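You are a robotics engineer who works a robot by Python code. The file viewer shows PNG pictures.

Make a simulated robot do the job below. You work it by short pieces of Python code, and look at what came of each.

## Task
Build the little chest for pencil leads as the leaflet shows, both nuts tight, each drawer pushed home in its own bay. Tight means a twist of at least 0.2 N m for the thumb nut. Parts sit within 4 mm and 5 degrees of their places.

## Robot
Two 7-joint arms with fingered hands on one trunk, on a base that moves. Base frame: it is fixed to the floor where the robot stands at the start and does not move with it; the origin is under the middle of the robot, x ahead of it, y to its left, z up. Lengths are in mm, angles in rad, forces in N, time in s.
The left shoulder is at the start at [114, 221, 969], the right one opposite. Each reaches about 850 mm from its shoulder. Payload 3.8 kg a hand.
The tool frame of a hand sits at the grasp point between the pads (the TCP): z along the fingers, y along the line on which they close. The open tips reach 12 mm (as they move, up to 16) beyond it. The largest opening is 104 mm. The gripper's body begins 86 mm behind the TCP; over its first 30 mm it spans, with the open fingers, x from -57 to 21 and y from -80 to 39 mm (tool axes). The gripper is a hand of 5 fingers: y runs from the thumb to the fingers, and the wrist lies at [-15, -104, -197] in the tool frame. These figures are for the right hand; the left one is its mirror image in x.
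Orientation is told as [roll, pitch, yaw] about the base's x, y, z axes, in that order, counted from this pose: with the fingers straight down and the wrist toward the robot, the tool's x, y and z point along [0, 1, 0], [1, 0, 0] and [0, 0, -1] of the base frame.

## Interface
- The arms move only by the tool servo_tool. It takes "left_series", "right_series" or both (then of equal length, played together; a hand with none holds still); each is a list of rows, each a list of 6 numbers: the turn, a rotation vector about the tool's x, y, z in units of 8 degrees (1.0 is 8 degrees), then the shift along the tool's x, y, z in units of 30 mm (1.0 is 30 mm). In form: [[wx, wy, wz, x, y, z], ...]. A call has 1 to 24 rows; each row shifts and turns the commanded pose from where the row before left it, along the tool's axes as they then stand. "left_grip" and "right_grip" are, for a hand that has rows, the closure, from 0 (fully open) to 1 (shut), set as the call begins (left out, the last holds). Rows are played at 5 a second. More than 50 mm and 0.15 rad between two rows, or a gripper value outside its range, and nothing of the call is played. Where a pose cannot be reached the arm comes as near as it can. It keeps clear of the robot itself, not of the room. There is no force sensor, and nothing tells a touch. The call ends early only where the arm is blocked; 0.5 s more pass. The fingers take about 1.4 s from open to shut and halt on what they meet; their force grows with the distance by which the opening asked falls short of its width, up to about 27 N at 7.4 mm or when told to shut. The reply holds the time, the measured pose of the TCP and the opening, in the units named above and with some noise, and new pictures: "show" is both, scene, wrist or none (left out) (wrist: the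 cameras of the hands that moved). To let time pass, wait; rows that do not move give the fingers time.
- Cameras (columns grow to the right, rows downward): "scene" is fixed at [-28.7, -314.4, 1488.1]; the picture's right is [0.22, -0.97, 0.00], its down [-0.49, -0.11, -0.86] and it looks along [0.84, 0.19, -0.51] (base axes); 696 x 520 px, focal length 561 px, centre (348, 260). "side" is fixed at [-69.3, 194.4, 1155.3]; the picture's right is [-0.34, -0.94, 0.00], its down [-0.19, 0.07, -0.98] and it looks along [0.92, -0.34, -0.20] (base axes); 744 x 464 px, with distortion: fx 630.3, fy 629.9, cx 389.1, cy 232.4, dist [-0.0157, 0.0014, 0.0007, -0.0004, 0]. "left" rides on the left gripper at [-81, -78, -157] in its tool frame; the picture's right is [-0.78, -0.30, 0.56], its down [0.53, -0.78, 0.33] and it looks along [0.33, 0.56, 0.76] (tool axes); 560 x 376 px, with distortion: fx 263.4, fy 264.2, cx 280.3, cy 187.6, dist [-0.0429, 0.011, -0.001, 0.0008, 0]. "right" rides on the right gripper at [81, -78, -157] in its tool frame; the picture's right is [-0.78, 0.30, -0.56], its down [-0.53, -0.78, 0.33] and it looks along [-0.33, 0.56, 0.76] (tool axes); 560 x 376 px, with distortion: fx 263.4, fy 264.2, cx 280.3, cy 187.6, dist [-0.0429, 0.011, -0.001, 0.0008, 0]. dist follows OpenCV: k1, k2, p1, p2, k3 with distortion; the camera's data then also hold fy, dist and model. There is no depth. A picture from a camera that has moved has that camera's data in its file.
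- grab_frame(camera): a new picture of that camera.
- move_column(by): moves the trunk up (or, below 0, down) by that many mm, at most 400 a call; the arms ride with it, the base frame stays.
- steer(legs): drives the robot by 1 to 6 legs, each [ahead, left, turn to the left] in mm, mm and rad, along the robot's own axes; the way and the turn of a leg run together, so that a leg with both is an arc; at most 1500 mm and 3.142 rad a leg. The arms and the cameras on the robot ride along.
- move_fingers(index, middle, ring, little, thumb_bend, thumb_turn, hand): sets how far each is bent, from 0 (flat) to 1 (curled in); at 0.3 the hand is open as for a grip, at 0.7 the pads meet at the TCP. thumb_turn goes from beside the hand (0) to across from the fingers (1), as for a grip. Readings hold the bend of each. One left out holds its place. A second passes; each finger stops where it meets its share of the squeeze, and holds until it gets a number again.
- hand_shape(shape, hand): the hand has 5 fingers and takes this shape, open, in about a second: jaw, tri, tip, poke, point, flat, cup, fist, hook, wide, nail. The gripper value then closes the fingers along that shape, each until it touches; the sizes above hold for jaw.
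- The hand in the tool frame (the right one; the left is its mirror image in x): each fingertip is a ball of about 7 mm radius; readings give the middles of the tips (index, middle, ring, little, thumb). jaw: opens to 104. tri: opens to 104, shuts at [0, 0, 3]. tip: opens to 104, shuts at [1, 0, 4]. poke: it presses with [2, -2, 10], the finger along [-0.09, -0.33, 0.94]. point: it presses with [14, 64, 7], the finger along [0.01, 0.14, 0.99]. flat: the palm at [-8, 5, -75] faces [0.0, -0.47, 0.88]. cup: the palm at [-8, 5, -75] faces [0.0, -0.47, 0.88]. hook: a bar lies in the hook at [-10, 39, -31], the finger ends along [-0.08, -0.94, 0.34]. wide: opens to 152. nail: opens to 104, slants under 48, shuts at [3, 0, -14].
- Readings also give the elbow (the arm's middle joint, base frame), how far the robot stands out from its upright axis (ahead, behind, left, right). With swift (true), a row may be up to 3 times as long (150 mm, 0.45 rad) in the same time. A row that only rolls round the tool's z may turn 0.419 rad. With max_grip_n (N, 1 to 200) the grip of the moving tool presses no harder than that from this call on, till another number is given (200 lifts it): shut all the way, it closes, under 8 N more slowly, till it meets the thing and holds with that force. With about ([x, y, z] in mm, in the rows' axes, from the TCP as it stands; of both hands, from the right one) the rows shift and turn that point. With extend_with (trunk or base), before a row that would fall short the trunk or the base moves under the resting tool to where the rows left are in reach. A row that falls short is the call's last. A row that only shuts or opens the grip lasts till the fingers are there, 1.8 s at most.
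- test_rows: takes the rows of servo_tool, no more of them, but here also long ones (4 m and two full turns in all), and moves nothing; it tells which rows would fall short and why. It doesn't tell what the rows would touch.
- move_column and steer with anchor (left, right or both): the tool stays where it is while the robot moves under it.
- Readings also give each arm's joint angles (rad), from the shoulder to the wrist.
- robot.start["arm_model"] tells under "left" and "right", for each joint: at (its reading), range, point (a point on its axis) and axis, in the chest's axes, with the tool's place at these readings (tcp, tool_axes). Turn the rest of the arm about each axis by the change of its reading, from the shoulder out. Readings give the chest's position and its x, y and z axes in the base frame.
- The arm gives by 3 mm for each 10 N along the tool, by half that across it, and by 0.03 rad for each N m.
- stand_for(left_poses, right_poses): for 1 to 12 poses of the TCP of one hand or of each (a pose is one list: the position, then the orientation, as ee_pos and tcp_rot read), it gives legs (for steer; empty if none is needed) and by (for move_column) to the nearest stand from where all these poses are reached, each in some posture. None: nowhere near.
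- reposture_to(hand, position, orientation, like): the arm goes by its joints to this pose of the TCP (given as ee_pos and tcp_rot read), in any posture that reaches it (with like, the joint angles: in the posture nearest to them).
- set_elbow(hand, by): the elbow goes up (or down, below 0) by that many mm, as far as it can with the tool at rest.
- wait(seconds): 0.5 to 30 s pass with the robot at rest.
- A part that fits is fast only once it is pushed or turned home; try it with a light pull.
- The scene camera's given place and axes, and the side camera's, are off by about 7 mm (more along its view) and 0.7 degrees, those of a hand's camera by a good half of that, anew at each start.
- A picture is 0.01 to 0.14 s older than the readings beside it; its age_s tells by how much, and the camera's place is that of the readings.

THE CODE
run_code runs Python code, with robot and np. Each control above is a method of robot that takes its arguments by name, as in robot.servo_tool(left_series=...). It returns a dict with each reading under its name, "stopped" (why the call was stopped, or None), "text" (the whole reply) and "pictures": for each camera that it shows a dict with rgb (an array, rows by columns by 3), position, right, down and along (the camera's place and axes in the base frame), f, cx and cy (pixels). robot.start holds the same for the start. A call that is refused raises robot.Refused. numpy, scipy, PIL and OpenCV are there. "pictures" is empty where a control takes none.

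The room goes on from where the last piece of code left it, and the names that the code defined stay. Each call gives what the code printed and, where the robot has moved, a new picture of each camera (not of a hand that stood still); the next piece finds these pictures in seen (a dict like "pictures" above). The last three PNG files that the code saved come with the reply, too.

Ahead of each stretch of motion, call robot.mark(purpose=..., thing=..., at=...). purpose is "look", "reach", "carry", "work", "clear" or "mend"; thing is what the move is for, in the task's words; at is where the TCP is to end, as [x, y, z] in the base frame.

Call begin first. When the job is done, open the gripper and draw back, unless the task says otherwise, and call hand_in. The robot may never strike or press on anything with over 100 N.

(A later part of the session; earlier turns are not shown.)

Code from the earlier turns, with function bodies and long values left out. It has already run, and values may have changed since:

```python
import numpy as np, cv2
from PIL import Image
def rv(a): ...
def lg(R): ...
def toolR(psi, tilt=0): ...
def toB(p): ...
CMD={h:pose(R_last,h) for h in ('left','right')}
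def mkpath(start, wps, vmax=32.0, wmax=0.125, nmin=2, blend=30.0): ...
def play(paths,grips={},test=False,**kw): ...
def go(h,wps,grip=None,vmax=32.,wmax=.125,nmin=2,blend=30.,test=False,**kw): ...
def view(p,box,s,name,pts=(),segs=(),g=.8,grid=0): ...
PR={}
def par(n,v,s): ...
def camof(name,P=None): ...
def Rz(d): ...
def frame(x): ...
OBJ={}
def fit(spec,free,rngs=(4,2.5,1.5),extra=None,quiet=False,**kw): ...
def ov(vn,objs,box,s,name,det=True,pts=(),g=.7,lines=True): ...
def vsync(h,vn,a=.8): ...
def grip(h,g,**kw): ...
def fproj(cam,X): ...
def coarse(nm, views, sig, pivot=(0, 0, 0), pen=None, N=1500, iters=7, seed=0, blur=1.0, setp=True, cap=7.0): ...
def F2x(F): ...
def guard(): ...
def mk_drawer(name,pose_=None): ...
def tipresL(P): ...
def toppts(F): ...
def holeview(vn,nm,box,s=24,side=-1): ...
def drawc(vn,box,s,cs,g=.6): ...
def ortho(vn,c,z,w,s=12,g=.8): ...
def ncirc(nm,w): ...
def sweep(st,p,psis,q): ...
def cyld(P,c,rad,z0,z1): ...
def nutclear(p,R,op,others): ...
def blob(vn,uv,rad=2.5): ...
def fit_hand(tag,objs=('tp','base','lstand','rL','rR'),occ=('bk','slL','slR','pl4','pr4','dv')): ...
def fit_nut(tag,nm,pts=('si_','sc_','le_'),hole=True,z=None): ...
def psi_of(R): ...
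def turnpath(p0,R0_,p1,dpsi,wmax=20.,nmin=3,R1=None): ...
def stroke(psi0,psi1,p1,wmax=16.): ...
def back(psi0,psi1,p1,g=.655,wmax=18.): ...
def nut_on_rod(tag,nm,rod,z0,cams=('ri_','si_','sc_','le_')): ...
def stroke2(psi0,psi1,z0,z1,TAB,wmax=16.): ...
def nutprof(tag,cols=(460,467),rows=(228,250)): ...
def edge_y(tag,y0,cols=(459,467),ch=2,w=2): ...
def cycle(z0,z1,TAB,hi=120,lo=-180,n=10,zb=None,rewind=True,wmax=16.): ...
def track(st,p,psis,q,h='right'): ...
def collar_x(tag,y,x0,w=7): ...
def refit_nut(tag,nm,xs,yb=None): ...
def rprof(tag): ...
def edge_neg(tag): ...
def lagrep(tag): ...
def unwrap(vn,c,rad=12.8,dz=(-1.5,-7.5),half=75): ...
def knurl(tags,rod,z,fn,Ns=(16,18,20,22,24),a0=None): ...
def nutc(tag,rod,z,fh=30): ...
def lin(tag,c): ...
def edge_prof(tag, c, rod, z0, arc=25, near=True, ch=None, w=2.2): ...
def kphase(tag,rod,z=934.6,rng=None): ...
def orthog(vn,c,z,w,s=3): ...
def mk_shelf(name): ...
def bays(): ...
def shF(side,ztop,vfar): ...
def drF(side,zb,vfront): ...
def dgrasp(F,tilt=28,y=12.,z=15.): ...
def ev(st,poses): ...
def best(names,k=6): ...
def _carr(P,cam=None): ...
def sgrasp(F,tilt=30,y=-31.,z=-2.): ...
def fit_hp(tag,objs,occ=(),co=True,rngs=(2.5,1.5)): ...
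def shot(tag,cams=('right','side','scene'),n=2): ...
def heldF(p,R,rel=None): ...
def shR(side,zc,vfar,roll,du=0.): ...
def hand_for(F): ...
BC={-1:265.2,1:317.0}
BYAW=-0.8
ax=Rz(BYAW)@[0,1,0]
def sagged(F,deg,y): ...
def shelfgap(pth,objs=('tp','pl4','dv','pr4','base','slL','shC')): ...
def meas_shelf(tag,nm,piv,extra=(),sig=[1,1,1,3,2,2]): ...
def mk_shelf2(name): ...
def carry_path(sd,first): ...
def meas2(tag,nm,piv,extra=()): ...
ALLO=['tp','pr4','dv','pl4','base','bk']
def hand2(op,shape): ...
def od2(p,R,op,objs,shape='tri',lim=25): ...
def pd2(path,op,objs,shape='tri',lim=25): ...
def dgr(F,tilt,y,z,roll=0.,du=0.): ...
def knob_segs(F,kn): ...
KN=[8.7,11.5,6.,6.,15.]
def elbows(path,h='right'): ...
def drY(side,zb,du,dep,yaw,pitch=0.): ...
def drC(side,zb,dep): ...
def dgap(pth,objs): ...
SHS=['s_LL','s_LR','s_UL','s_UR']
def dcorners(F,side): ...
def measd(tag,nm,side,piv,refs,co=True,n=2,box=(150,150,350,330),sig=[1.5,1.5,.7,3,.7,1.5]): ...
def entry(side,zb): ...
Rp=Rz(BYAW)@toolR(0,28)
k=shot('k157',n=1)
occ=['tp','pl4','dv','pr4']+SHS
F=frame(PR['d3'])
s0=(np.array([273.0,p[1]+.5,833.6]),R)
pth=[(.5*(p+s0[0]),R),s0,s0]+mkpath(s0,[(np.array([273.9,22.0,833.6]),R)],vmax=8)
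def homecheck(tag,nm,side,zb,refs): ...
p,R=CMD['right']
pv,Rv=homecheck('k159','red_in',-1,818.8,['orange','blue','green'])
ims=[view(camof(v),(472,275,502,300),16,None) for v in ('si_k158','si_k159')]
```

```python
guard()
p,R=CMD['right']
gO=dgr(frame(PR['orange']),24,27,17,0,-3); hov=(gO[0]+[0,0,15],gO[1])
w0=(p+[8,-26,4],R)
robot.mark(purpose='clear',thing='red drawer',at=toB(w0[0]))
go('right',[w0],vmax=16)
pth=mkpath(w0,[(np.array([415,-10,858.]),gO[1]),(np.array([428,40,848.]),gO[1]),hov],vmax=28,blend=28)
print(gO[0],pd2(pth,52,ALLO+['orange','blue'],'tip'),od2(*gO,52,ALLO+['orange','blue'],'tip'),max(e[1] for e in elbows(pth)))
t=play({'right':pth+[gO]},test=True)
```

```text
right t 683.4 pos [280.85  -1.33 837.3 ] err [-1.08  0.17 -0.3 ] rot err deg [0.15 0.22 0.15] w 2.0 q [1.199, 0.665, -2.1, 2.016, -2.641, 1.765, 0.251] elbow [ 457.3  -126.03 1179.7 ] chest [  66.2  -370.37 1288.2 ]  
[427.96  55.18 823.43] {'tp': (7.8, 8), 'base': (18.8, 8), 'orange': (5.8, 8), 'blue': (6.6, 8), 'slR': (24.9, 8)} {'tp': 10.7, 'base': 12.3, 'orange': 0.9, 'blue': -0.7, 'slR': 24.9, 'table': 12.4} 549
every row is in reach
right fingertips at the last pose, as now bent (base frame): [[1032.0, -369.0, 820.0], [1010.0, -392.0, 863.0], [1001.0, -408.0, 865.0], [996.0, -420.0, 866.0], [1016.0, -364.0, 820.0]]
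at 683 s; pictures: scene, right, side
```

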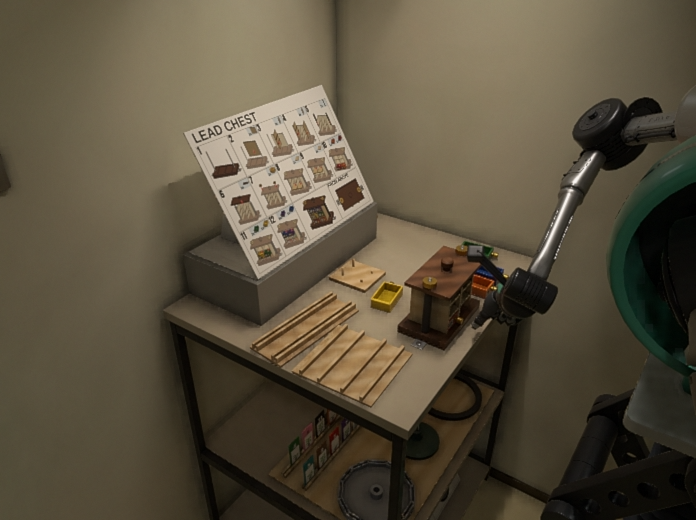

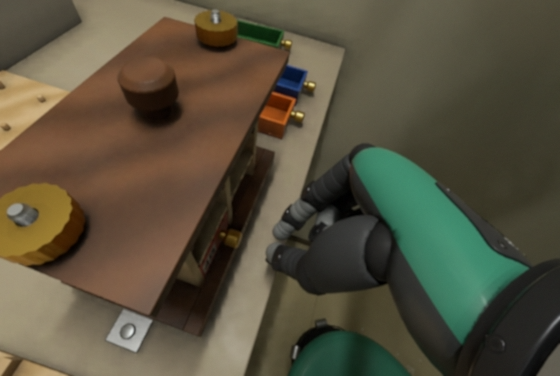

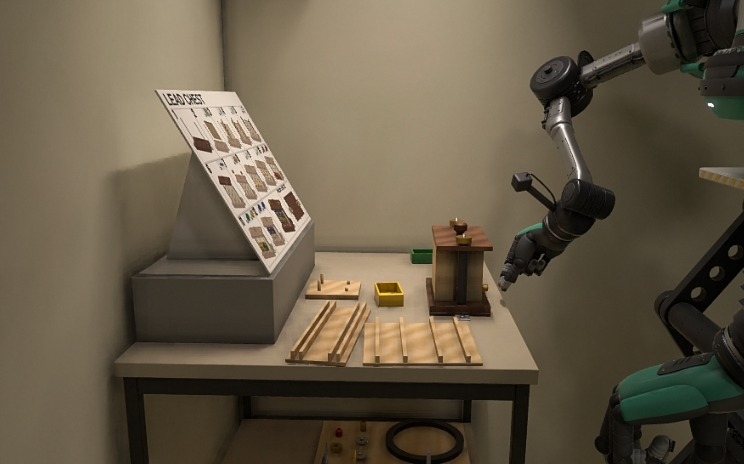

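```python
guard()
PR['orange'][2]=802; PR['blue'][2]=802
gO=dgr(frame(PR['orange']),28,27,17,0,-3); hov=(gO[0]+[0,0,15],gO[1])
pth=mkpath(CMD['right'],[(np.array([415,-10,858.]),gO[1]),(np.array([428,40,848.]),gO[1]),hov],vmax=28,blend=28)
print(pd2(pth,52,ALLO+['orange','blue'],'tip'))
robot.mark(purpose='reach',thing='orange drawer',at=toB(gO[0]))
play({'right':pth},{'right':.49})
k=shot('k160')
pv,Rv=fit_hp('k160',['orange','blue','green','tp','base'],['pr4'])
F=frame(PR['orange']); tips=pv+k['tips']['right'][[0,4]]@Rv.T
print((tips-F[0])@F[1])
ov('ri_k160',['orange','blue','green','tp','base'],(130,100,370,340),4,'a.png');
```

```text
{'tp': (9.9, 8), 'base': (18.1, 8), 'orange': (5.9, 8), 'blue': (6.0, 8), 'slR': (25.0, 8)}
right t 685.6 pos [428.    53.69 836.4 ] err [ 0.05 -1.27 -0.78] rot err deg [ 0.24 -0.07  0.02] w 50.8 q [1.353, 0.993, -2.201, 1.913, -2.733, 1.405, 0.017] elbow [ 526.29 -179.78 1229.5 ] chest [  65.66 -370.36 1289.1 ]  
hp coarse [ 0.04 -0.12  1.21  0.18 -0.02  0.1 ] 216.7 from 202.3
hp_ri_k160 [ 0.18  0.09  0.87  0.15 -0.08  0.02] +- [0.11 0.08 0.24 0.11 0.04 0.05]
   ri_k160 477 0.78
vis [428.2   53.31 837.42] d [ 0.25 -1.65  0.24] rot [ 0.39 -0.15  0.04]
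[[ 30.19  25.4   32.33]
 [-36.91  25.26  32.34]]
at 687 s; pictures: scene, right, side, a.png
```

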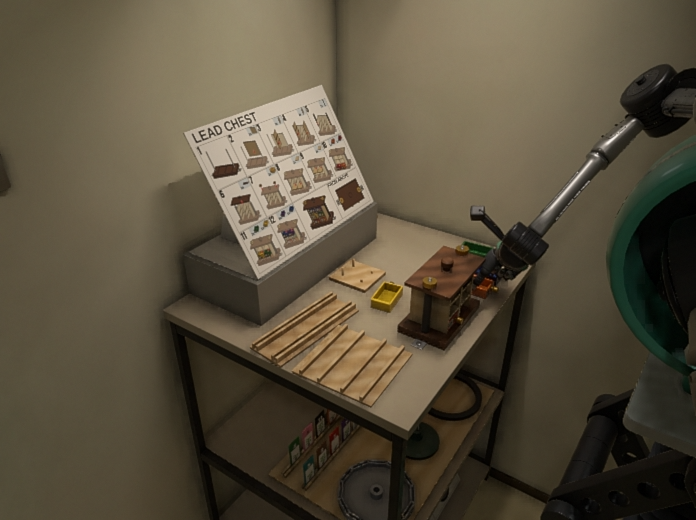

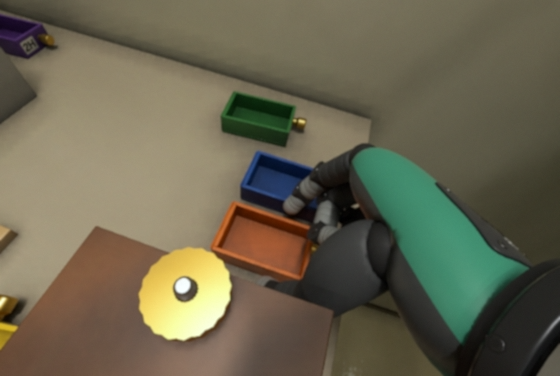

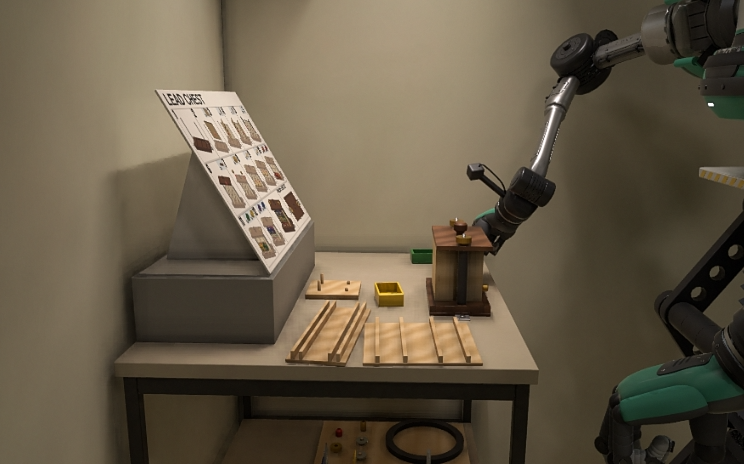

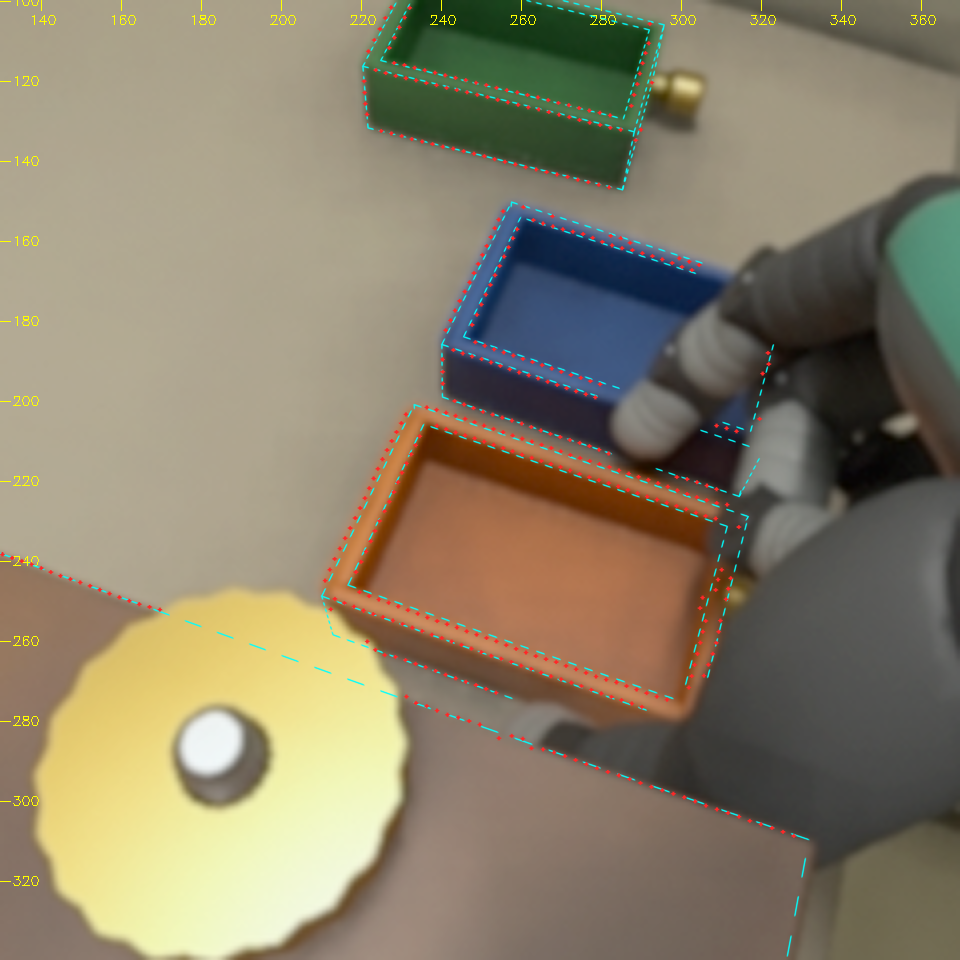

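```python
guard()
p,R=CMD['right']
go('right',[(p+[0,.5,-15.2],R)],vmax=6)
k=shot('k161',cams=('right',),n=1)
pv,Rv=fit_hp('k161',['orange','blue','green','tp','base'],['pr4'],co=False)
F=frame(PR['orange']); tips=pv+k['tips']['right'][[0,4]]@Rv.T
print((tips-F[0])@F[1],k['tips']['right'][[0,4]],k160['tips']['right'][[0,4]])
ov('ri_k161',['orange','blue','green','tp','base'],(200,130,360,300),6,'a.png',det=False);
```

```text
right t 687.7 pos [427.65  55.48 821.3 ] err [-0.3   0.02 -0.68] rot err deg [ 0.24 -0.07  0.02] w 51.1 q [1.318, 0.962, -2.201, 1.868, -2.744, 1.386, 0.04] elbow [ 523.27 -175.14 1222.4 ] chest [  65.7  -370.45 1289.1 ]  
hp_ri_k161 [ 1.47 -1.01 -1.69  0.04 -0.5   0.12] +- [0.14 0.07 0.25 0.11 0.04 0.04]
   ri_k161 459 0.72
vis [429.07  54.45 819.61] d [ 1.12 -1.01 -2.37] rot [ 0.28 -0.57  0.15]
[[ 31.05  26.61  14.77]
 [-36.05  26.34  14.28]] [[  0.   32.9   3.6]
 [  0.  -34.2   3.4]] [[  0.   32.9   3.6]
 [  0.  -34.2   3.4]]
at 688 s; pictures: scene, right, side, a.png
```

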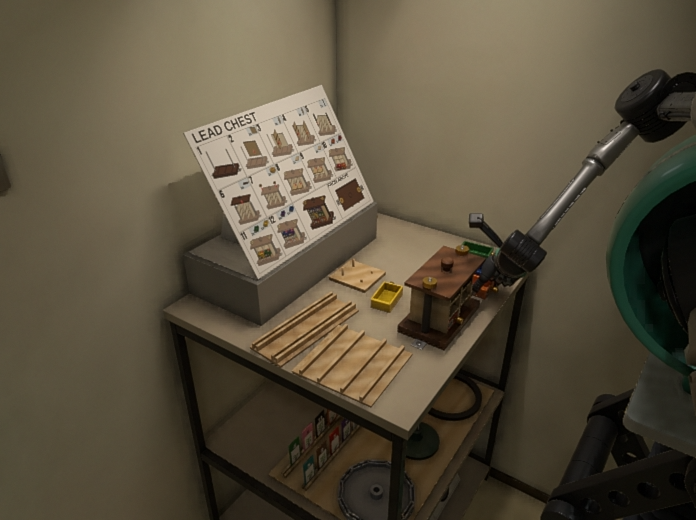

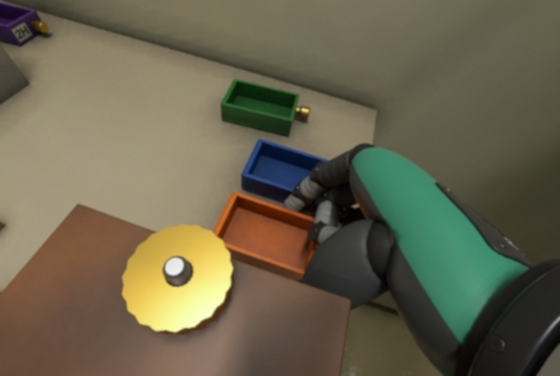

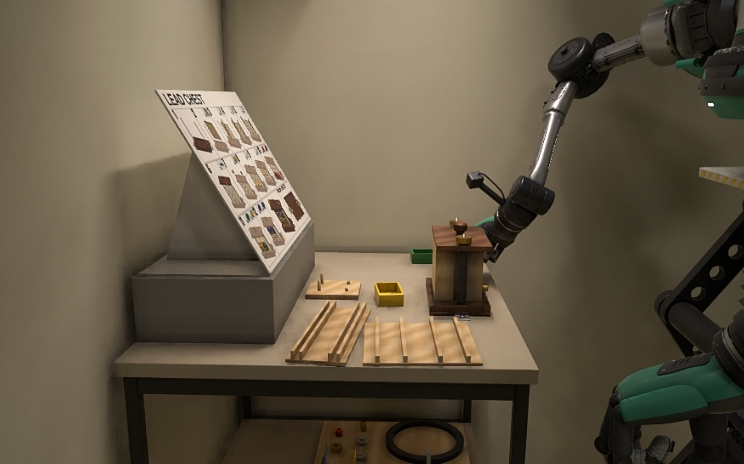

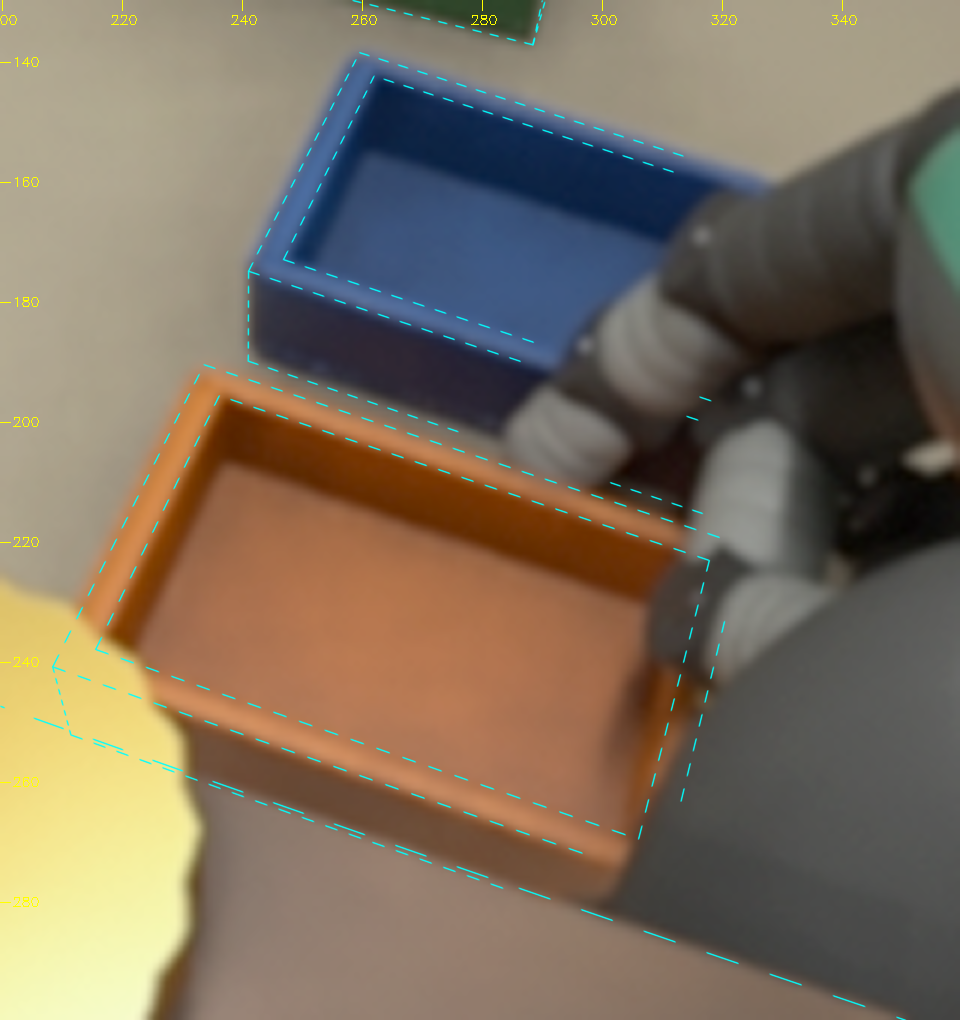

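```python
guard()
grip('right',1.0,max_grip_n=14)
k=shot('k162',cams=('right',),n=1)
pv,Rv=fit_hp('k162',['blue','green','tp','purple'],['pr4'],co=True)
par('d1',PR['orange']+[-3,0,0,0,0,0],[3,2,.7,1,1,3])
coarse('d1',{'ri_k162':['tp']},[2,1,.3,.3,.3,2],pivot=(0,27,16))
fit({'ri_k162':(['d1'],['tp'])},['d1'],rngs=(2,1.5))
F=frame(PR['d1']); print((pv+k['tips']['right'][[0,4]]@Rv.T-F[0])@F[1])
ov('ri_k162',['d1','blue','green','tp'],(200,130,360,300),6,'a.png');
REL=(Rv.T@(F[0]-pv),Rv.T@F[1]); vsync('right','ri_k162',.6)
a=hand_for(drY(1,822,-2,-5,7)); p,R=CMD['right']
pth=mkpath(CMD['right'],[(p+[2,-8,20],R),(np.array([425,-22,848.]),R@rv(lg(R.T@a[1])*.5)),(np.array([a[0][0]+14,-28,a[0][2]+3]),a[1]),a],vmax=20,blend=18)
print(a[0],len(pth),dgap(pth,ALLO+['blue','green','red_in']),pd2(pth,40,ALLO+['blue','green'],'tip'))
c=hand_for(drC(1,819.2,33)); print(c[0],od2(*c,40,ALLO,'tip'))
play({'right':pth+[c]},test=True); print(max(e[1] for e in elbows(pth)))
```

```text
grip 38.0 [  0.9  26.6   4.   -7.7  -4.1 -51.1   0.3 -27.4   2.7] 
hp coarse [ 0.09 -0.98  0.32 -0.27 -0.15 -0.08] 179.2 from 169.5
hp_ri_k162 [ 0.13 -1.39  0.32 -0.22 -0.17  0.11] +- [0.27 0.11 0.43 0.04 0.07 0.04]
   ri_k162 313 0.66
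vis [427.87  54.01 821.62] d [-0.09 -1.44 -0.36] rot [ 0.02 -0.23  0.13]
coarse d1 [-1.34  0.78  0.    0.02 -0.06 -0.36] 59.9 from 50.2
d1 [426.45  30.16 802.93   1.59  -2.11  -0.24] +- [0.31 0.17 0.45 0.6  0.53 0.32]
   ri_k162 152 0.89
[[ 28.5   26.81  13.93]
 [-25.45  25.99  16.55]]
[323.03 -14.29 839.96] 12 {'pr4': (5.3, 11), 'dv': (10.9, 11), 'base': (3.2, 11), 'blue': (19.0, 1), 'red_in': (13.2, 11)} {'tp': (13.5, 0), 'base': (20.6, 0), 'blue': (6.1, 0), 'table': (19.0, 0)}
[318.79  25.86 837.16] {'tp': 20.5, 'pr4': 5.6, 'dv': 7.5, 'base': 7.6}
every row is in reach
right fingertips at the last pose, as now bent (base frame): [[937.0, -364.0, 833.0], [898.0, -386.0, 884.0], [889.0, -402.0, 883.0], [884.0, -413.0, 882.0], [887.0, -345.0, 835.0]]
558
at 690 s; pictures: scene, right, side, a.png
```

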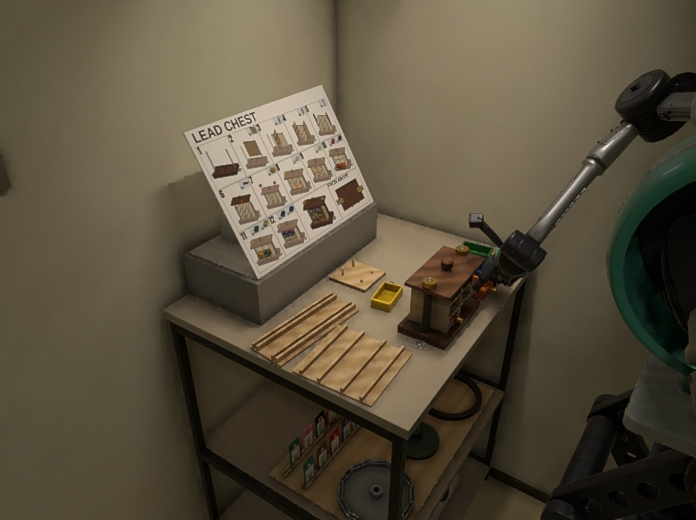

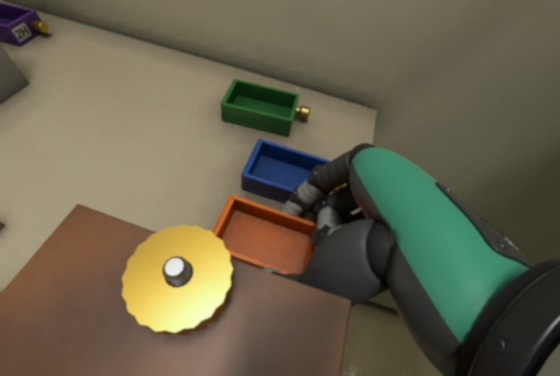

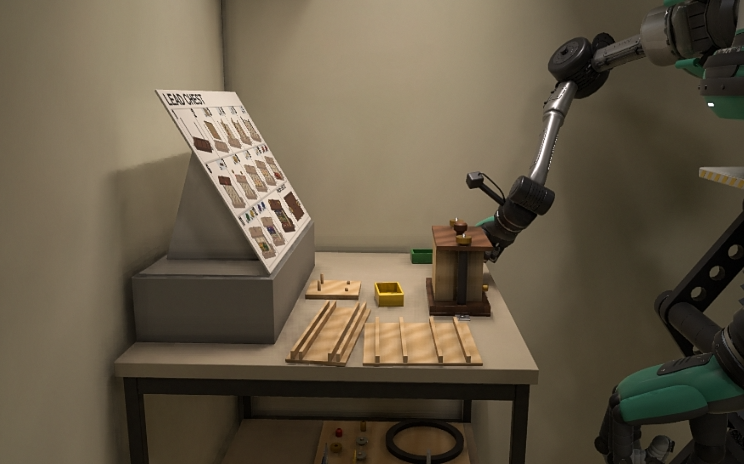

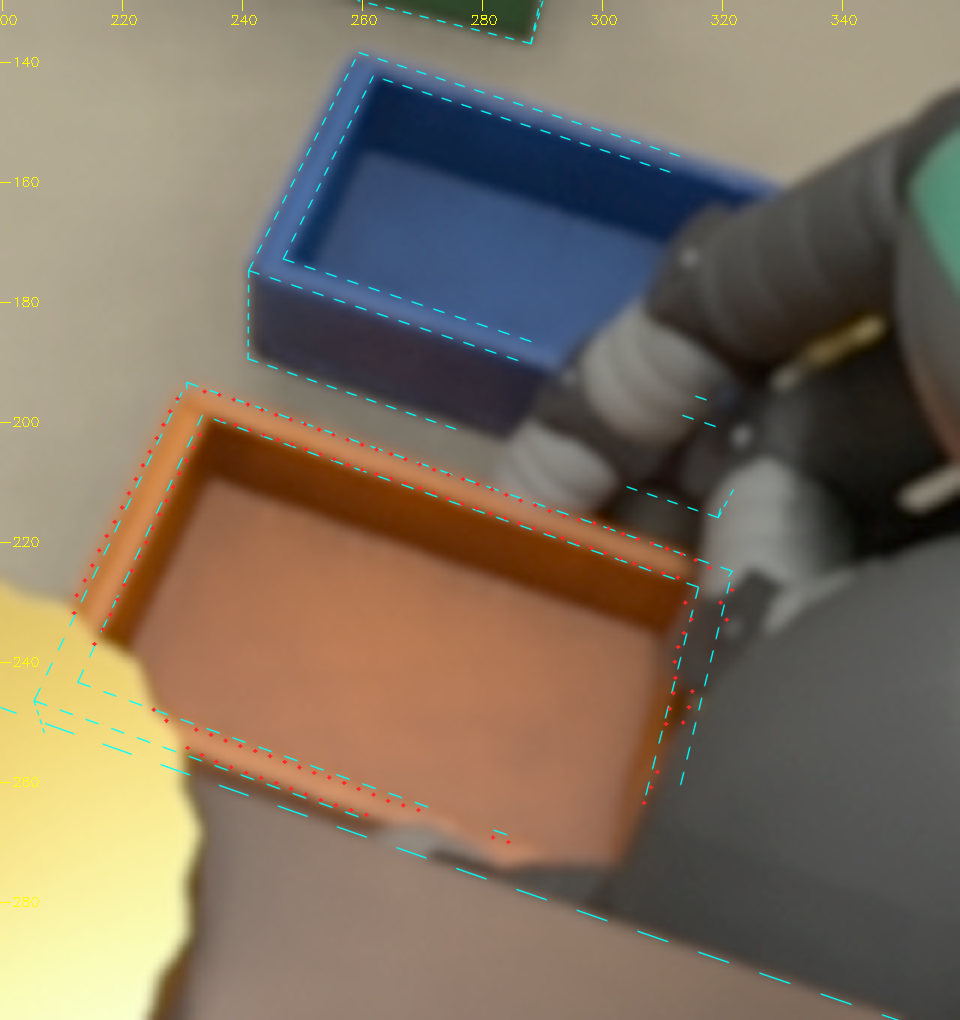

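```python
guard()
x=PR['d1'].copy(); x[2]=802; x[3:5]=0; par('d1',x,[3,2,.4,.05,.05,3])
fit({'ri_k162':(['d1'],['tp'])},['d1'],rngs=(2,1.5))
F=frame(PR['d1']); print((pv+k['tips']['right'][[0,4]]@Rv.T-F[0])@F[1])
REL=(Rv.T@(F[0]-pv),Rv.T@F[1])
a=hand_for(drY(1,822.3,-2,-5,7)); p,R=CMD['right']
pth=mkpath(CMD['right'],[(p+[2,-8,20],R),(np.array([425,-22,850.]),R@rv(lg(R.T@a[1])*.5)),(np.array([a[0][0]+14,-28,a[0][2]+3]),a[1]),a],vmax=20,blend=18)
print(a[0],dgap(pth,ALLO+['blue','green','red_in']))
robot.mark(purpose='carry',thing='orange drawer',at=toB(hand_for(drC(1,819.2,34))[0]))
play({'right':pth})
SHS=['s_LL','s_LR','s_UL','s_UR','red_in']
pv,Rv=measd('k163','d2',1,26.5,['blue','green'],sig=[1,1,.5,2,.3,1])
```

```text
d1 [425.68  29.72 803.75   0.02  -0.02  -0.61] +- [0.2  0.08 0.25 0.05 0.05 0.21]
   ri_k162 147 1.02
[[ 28.55  27.03  14.86]
 [-25.45  25.82  15.48]]
[322.97 -14.34 840.15] {'pr4': (5.2, 11), 'dv': (10.8, 11), 'base': (3.5, 11), 'blue': (19.6, 1), 'red_in': (13.2, 11)}
right t 692.8 pos [323.55 -14.72 839.  ] err [ 0.57 -0.39 -1.15] rot err deg [ 0.36  0.01 -0.16] w 37.4 q [1.312, 0.787, -2.293, 2.115, -2.773, 1.653, 0.227] elbow [ 489.23 -141.21 1207.  ] chest [  65.94 -370.25 1290.6 ]  
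hp coarse [-0.9   0.18  1.33 -0.34  0.21  0.09] 304.6 from 209.0
hp_ri_k163 [-0.91  0.33  1.12 -0.27  0.08  0.02] +- [0.05 0.07 0.1  0.05 0.03 0.03]
   ri_k163 546 0.49
vis [322.77 -14.45 840.32] d [-0.21 -0.11  0.16] rot [ 0.09  0.1  -0.14]
pred [323.38 -38.81 822.42   0.1    0.09   6.06]
coarse d2 [ 0.31  0.62 -0.41  0.92  0.1  -1.13] 84.9 from 75.5
d2 [323.42 -37.43 821.01   0.    -0.57   4.24] +- [0.22 0.16 0.35 0.49 0.22 0.27]
   ri_k163 182 0.78   si_k163 15 0.94   sc_k163 16 1.33
tips [ 27.55  25.36  15.62 -26.84  24.52  16.73]
far corners (du,depth,z) Lbot [  1.97  -8.73 820.8 ] Ltop [  1.75  -8.75 842.9 ] Rbot [  0.28  -4.19 821.24] Rtop [  0.06  -4.21 843.33]
at 694 s; pictures: scene, right, side, a.png, b.png
```

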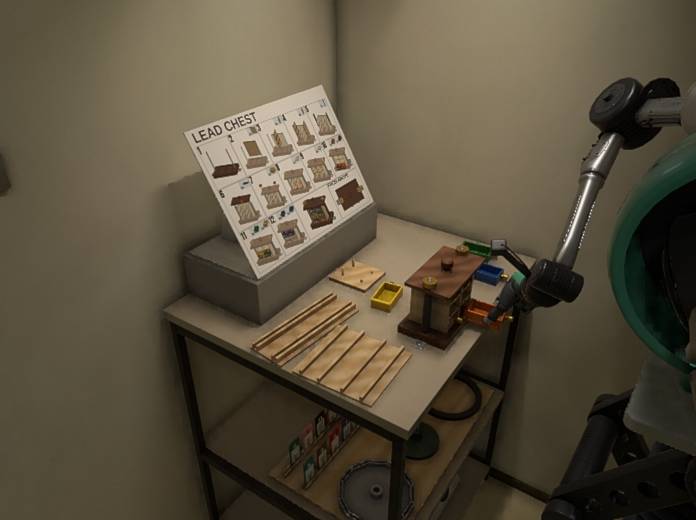

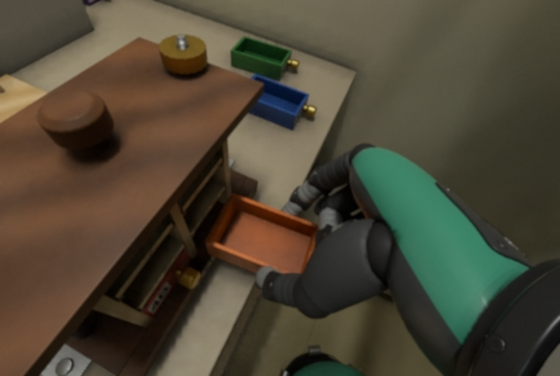

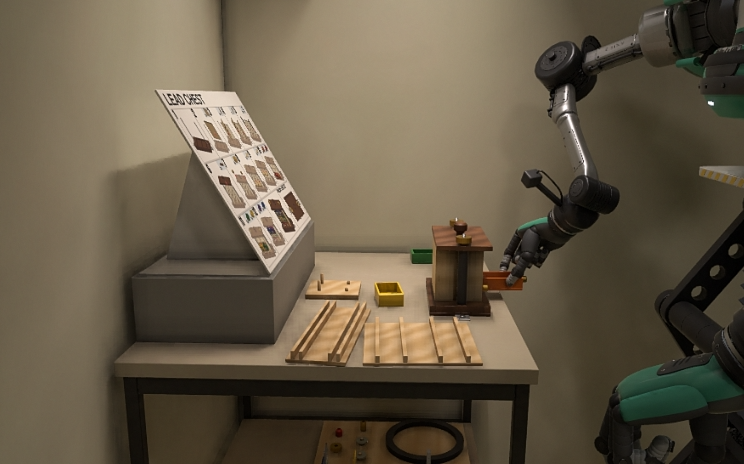

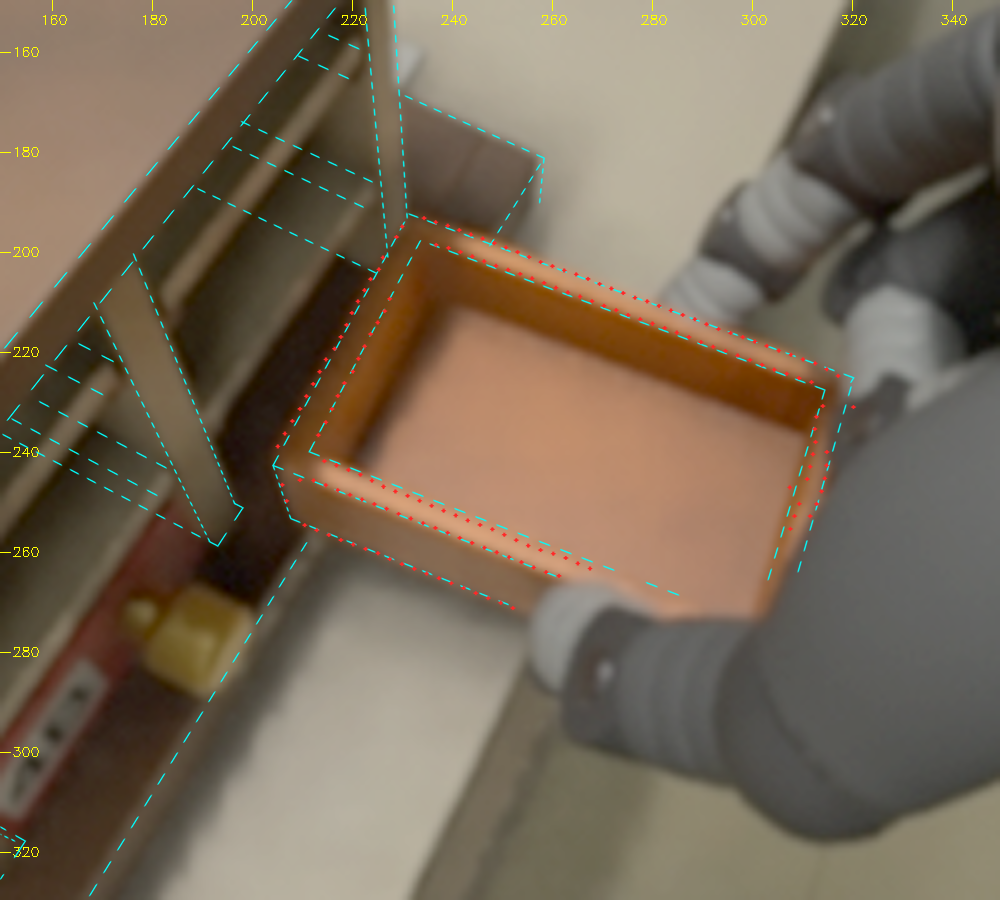

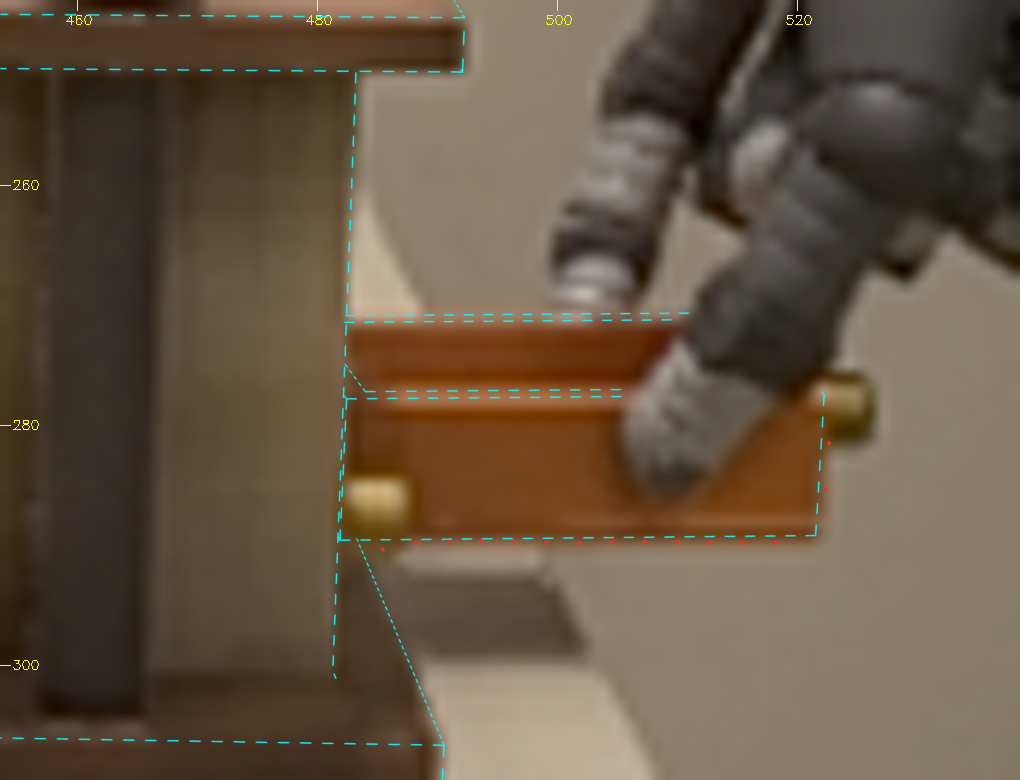

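```python
guard()
x=PR['d2'].copy(); x[4]=-.2; x[2]-=.3; x[1]-=.3; x[5]+=.4; F=frame(x); dcorners(F,1)
REL=(Rv.T@(F[0]-pv),Rv.T@F[1]); vsync('right','ri_k163',1.)
play({'right':entry(1,820.8)})
pv,Rv=measd('k164','d3',1,25,['blue','green'],co=False,n=1,sig=[1,1,.7,2,.3,1])
```

```text
far corners (du,depth,z) Lbot [  1.48  -9.23 820.64] Ltop [  1.4   -9.24 842.74] Rbot [ -0.23  -4.38 820.79] Rtop [ -0.31  -4.39 842.89]
right t 696.1 pos [318.83   5.61 839.7 ] err [-0.34 -0.6  -0.7 ] rot err deg [0.13 0.27 0.08] w 37.6 q [1.307, 0.752, -2.229, 2.049, -2.686, 1.649, 0.223] elbow [ 478.25 -134.11 1204.7 ] chest [  66.11 -370.41 1290.6 ]  
hp coarse [ 0.03 -0.04  1.33 -0.34  0.07  0.14] 270.4 from 230.2
hp_ri_k164 [-0.04  0.17  1.09 -0.23  0.    0.08] +- [0.07 0.07 0.11 0.05 0.03 0.03]
   ri_k164 435 0.43
vis [318.71   5.86 840.84] d [-0.46 -0.36  0.44] rot [-0.1   0.27  0.22]
pred [317.68 -17.45 821.28  -0.09   0.27   0.92]
d3 [318.62 -16.49 821.12  -0.06  -0.16   1.95] +- [0.23 0.25 0.37 0.67 0.22 0.33]
   ri_k164 122 0.69   si_k164 15 1.15   sc_k164 14 1.27
tips [ 27.26  24.05  16.03 -27.63  24.54  18.33]
far corners (du,depth,z) Lbot [ -0.28  13.21 820.99] Ltop [ -0.34  13.23 843.09] Rbot [ -1.84  15.99 821.11] Rtop [ -1.9   16.01 843.21]
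at 697 s; pictures: scene, right, side, a.png, b.png
```

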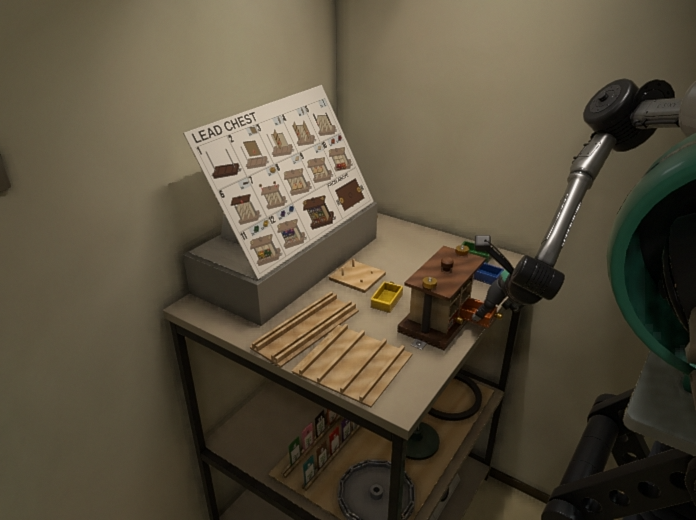

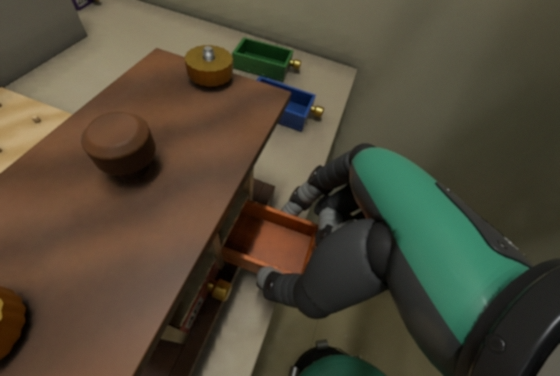

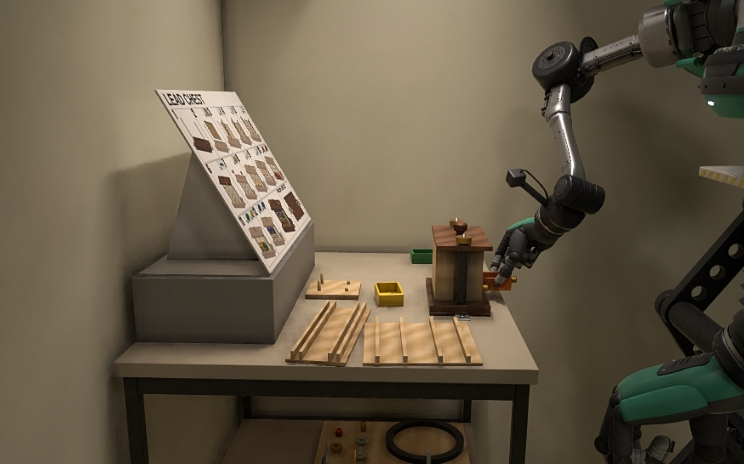

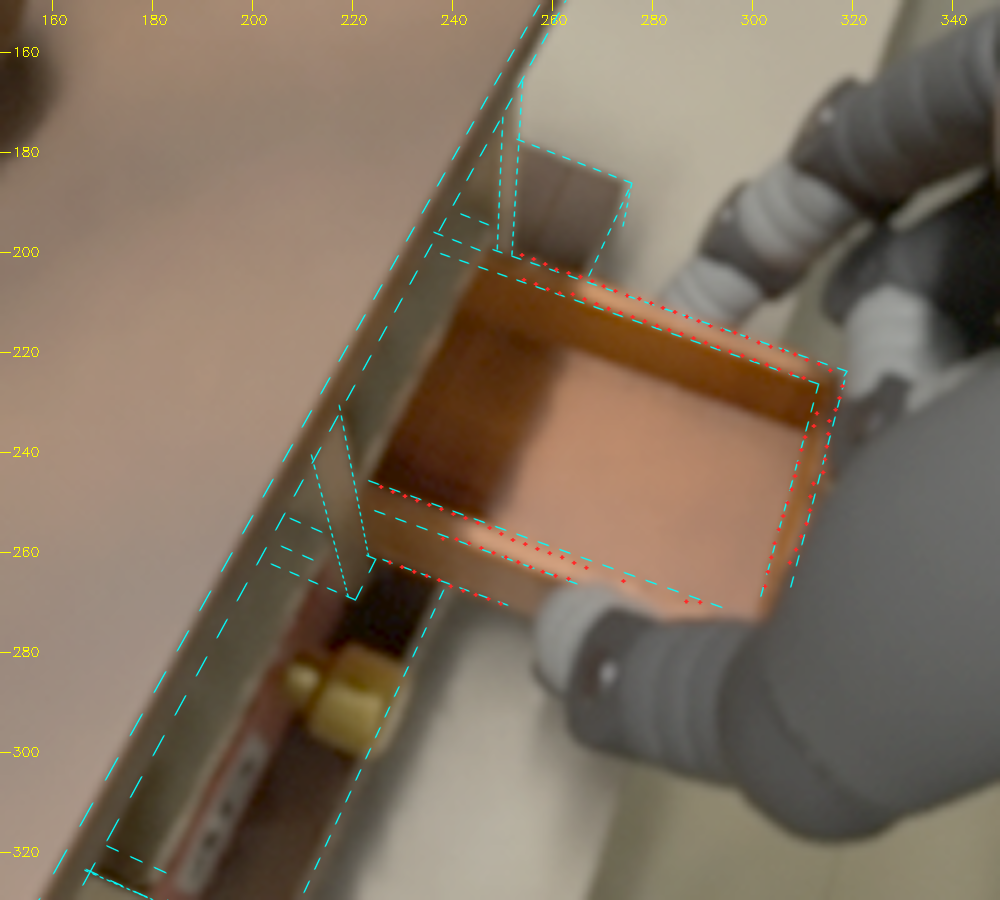

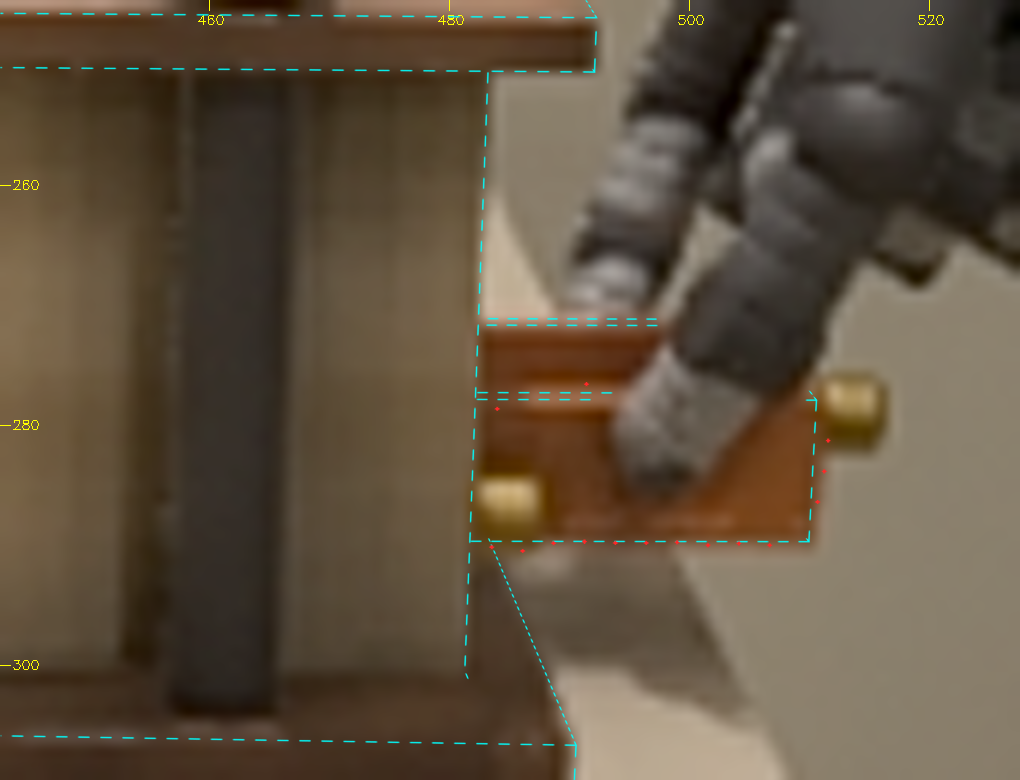

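```python
guard()
F=frame(.5*(PR['d3']+F2x(heldF(pv,Rv)))); REL=(Rv.T@(F[0]-pv),Rv.T@F[1]); vsync('right','ri_k164',.8)
w=[hand_for(drC(1,820.3,26)),hand_for(drC(1,819.3,37))]; print(w[-1][0],od2(*w[-1],40,ALLO,'tip'))
go('right',w,vmax=7,blend=4)
k=shot('k165',cams=('side',),n=1)
par('d3',F2x(heldF(*CMD['right'])),[.3,2,1,2,.5,.5]); print(PR['d3'])
fit({'si_k165':(['d3'],['tp','pl4','base'])},['d3'],rngs=(2,1.5))
ov('si_k165',['d3','base','tp','pl4'],(450,240,535,310),12,'b.png');
```

```text
[317.93  28.28 838.96] {'tp': 20.9, 'pr4': 2.5, 'dv': 5.6, 'base': 10.2}
right t 697.9 pos [316.99  29.37 838.8 ] err [-0.94  1.09 -0.16] rot err deg [ 0.15 -0.01 -0.09] w 37.6 q [1.307, 0.721, -2.185, 1.97, -2.632, 1.632, 0.201] elbow [ 475.86 -128.27 1206.2 ] chest [  65.84 -370.83 1290.7 ]  
[316.5    5.52 819.3   -0.     0.    -0.8 ]
d3 [316.51   5.45 819.49  -0.19   0.02  -0.8 ] +- [0.3  0.53 0.53 1.73 0.49 0.5 ]
   si_k165 6 0.2
at 698 s; pictures: scene, right, side, b.png
```

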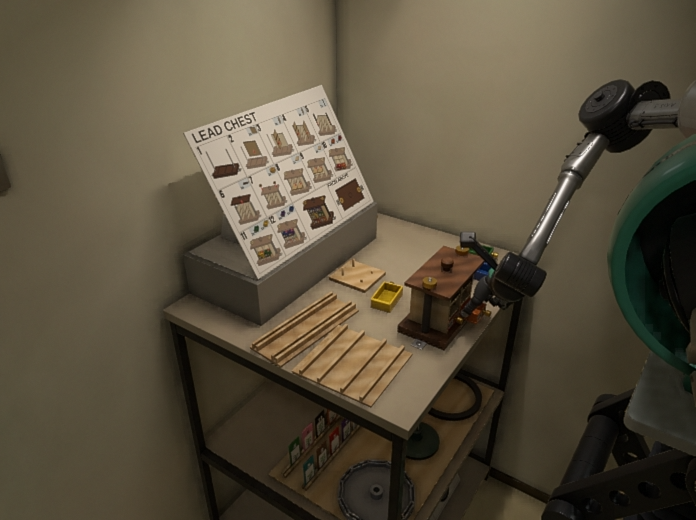

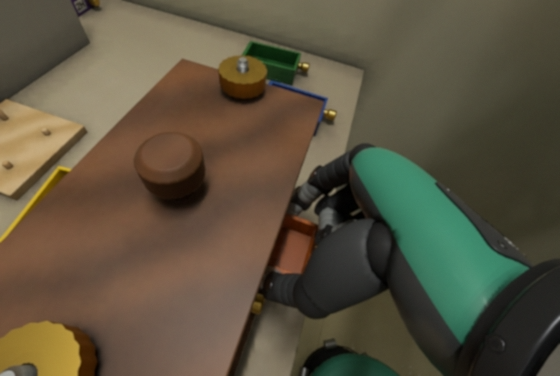

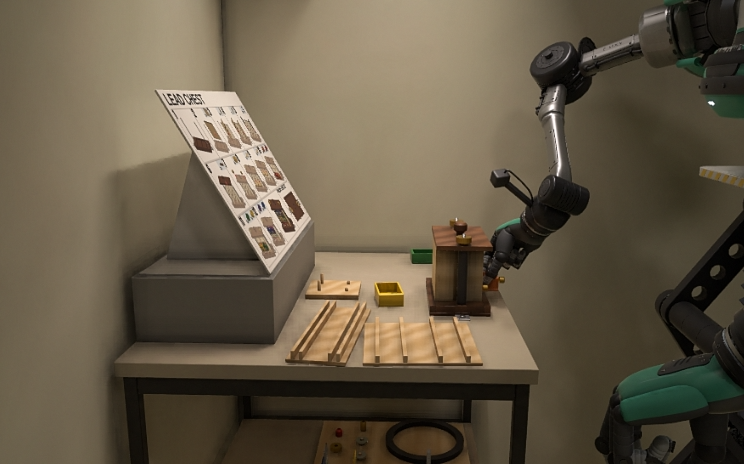

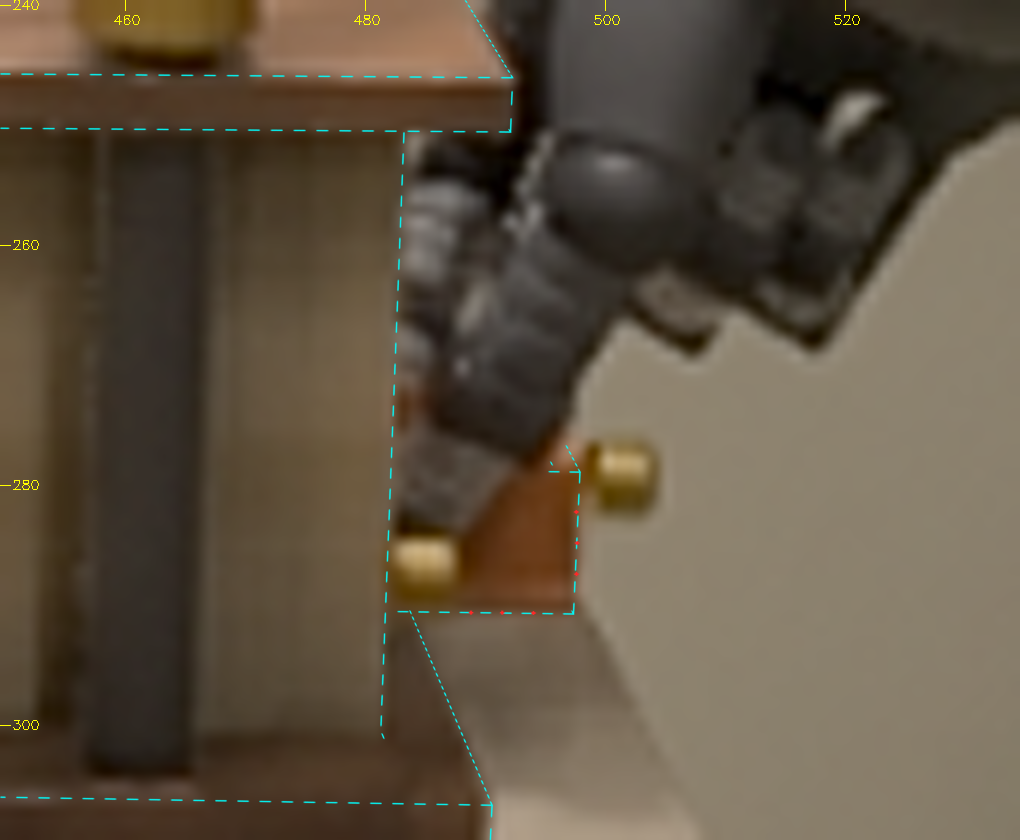

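```python
guard()
p,R=CMD['right']; Rp=Rz(BYAW)@toolR(0,28)
robot.mark(purpose='work',thing='orange drawer (push it home)',at=toB([325.7,20,833.6]))
grip('right',.55)
go('right',[(p+[1,-6,12],R),(np.array([321,-10,850.]),Rp),(np.array([325,-23,834.]),Rp)],vmax=14,blend=8)
def knobcheck(tag,nm,side,zb,vf,refs):
    k=shot(tag,n=1)
    OBJ[nm]=mk_drawer(nm); par(nm,[BC[side]-.4,vf,zb,0,0,-.8],[.7,2,1.5,3,.3,1])
    pv,Rv=fit_hp(tag,['base','tp','dv','pl4','pr4']+list(refs),['slL','bk',nm]+SHS)
    occ=['tp','pl4','dv','pr4']+SHS
    coarse(nm,{'ri_'+tag:occ,'si_'+tag:occ},[.4,1,.4,2,.2,.5],pivot=(0,30,0))
    fit({'ri_'+tag:([nm],occ),'si_'+tag:([nm],occ)},[nm],rngs=(2,1.5))
    F=frame(PR[nm]); print('knob end',F[0]+F[1]@[KN[0],-KN[4],KN[1]],'tips',(pv+k['tips']['right'][[0,4]]@Rv.T).ravel())
    a=ov('ri_'+tag,[nm,'base','tp','pl4','dv','pr4']+SHS,(170,160,320,310),5,None,g=.6)
    cam=camof('si_'+tag); c=fproj(cam,F[0]+F[1]@[0,0,11]).round().astype(int)
    b=ov('si_'+tag,[nm,'tp','pl4'],(c[0]-30,c[1]-40,c[0]+25,c[1]+35),10,None)
    Image.fromarray(np.hstack([a,b])).save('a.png'); return pv,Rv
pv,Rv=knobcheck('k166','d3',1,819,5.5,['blue','green'])
```

```text
grip 46.3 [  0.   30.5   4.1  -8.1  -3.4 -53.2   0.6 -32.    2.9] 
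right t 701.5 pos [324.22 -21.95 832.2 ] err [-0.78  1.05 -1.8 ] rot err deg [ 0.07 -0.17 -0.19] w 46.9 q [1.258, 0.761, -2.232, 2.079, -2.693, 1.707, 0.3] elbow [ 480.01 -139.1  1198.7 ] chest [  66.07 -370.31 1290.6 ]  
hp coarse [ 0.47 -0.05  2.71 -0.26  0.12 -0.02] 281.4 from 152.5
hp_ri_k166 [ 0.45  0.04  2.63 -0.23  0.13 -0.02] +- [0.06 0.07 0.1  0.04 0.03 0.03]
   ri_k166 517 0.49
vis [324.62 -21.93 834.88] d [-0.38  1.07  0.88] rot [-0.16 -0.04 -0.2 ]
coarse d3 [ 0.34 -0.13  0.14  0.58  0.01  0.09] 65.1 from 62.1
d3 [316.92   4.97 820.45   0.72  -0.56  -0.87] +- [0.17 0.2  0.32 0.5  0.23 0.28]
   ri_k166 131 0.89   si_k166 10 1.31
knob end [325.27 -10.31 831.84] tips [355.16 -20.54 831.28 292.66 -19.48 832.58]
at 702 s; pictures: scene, right, side, a.png
```

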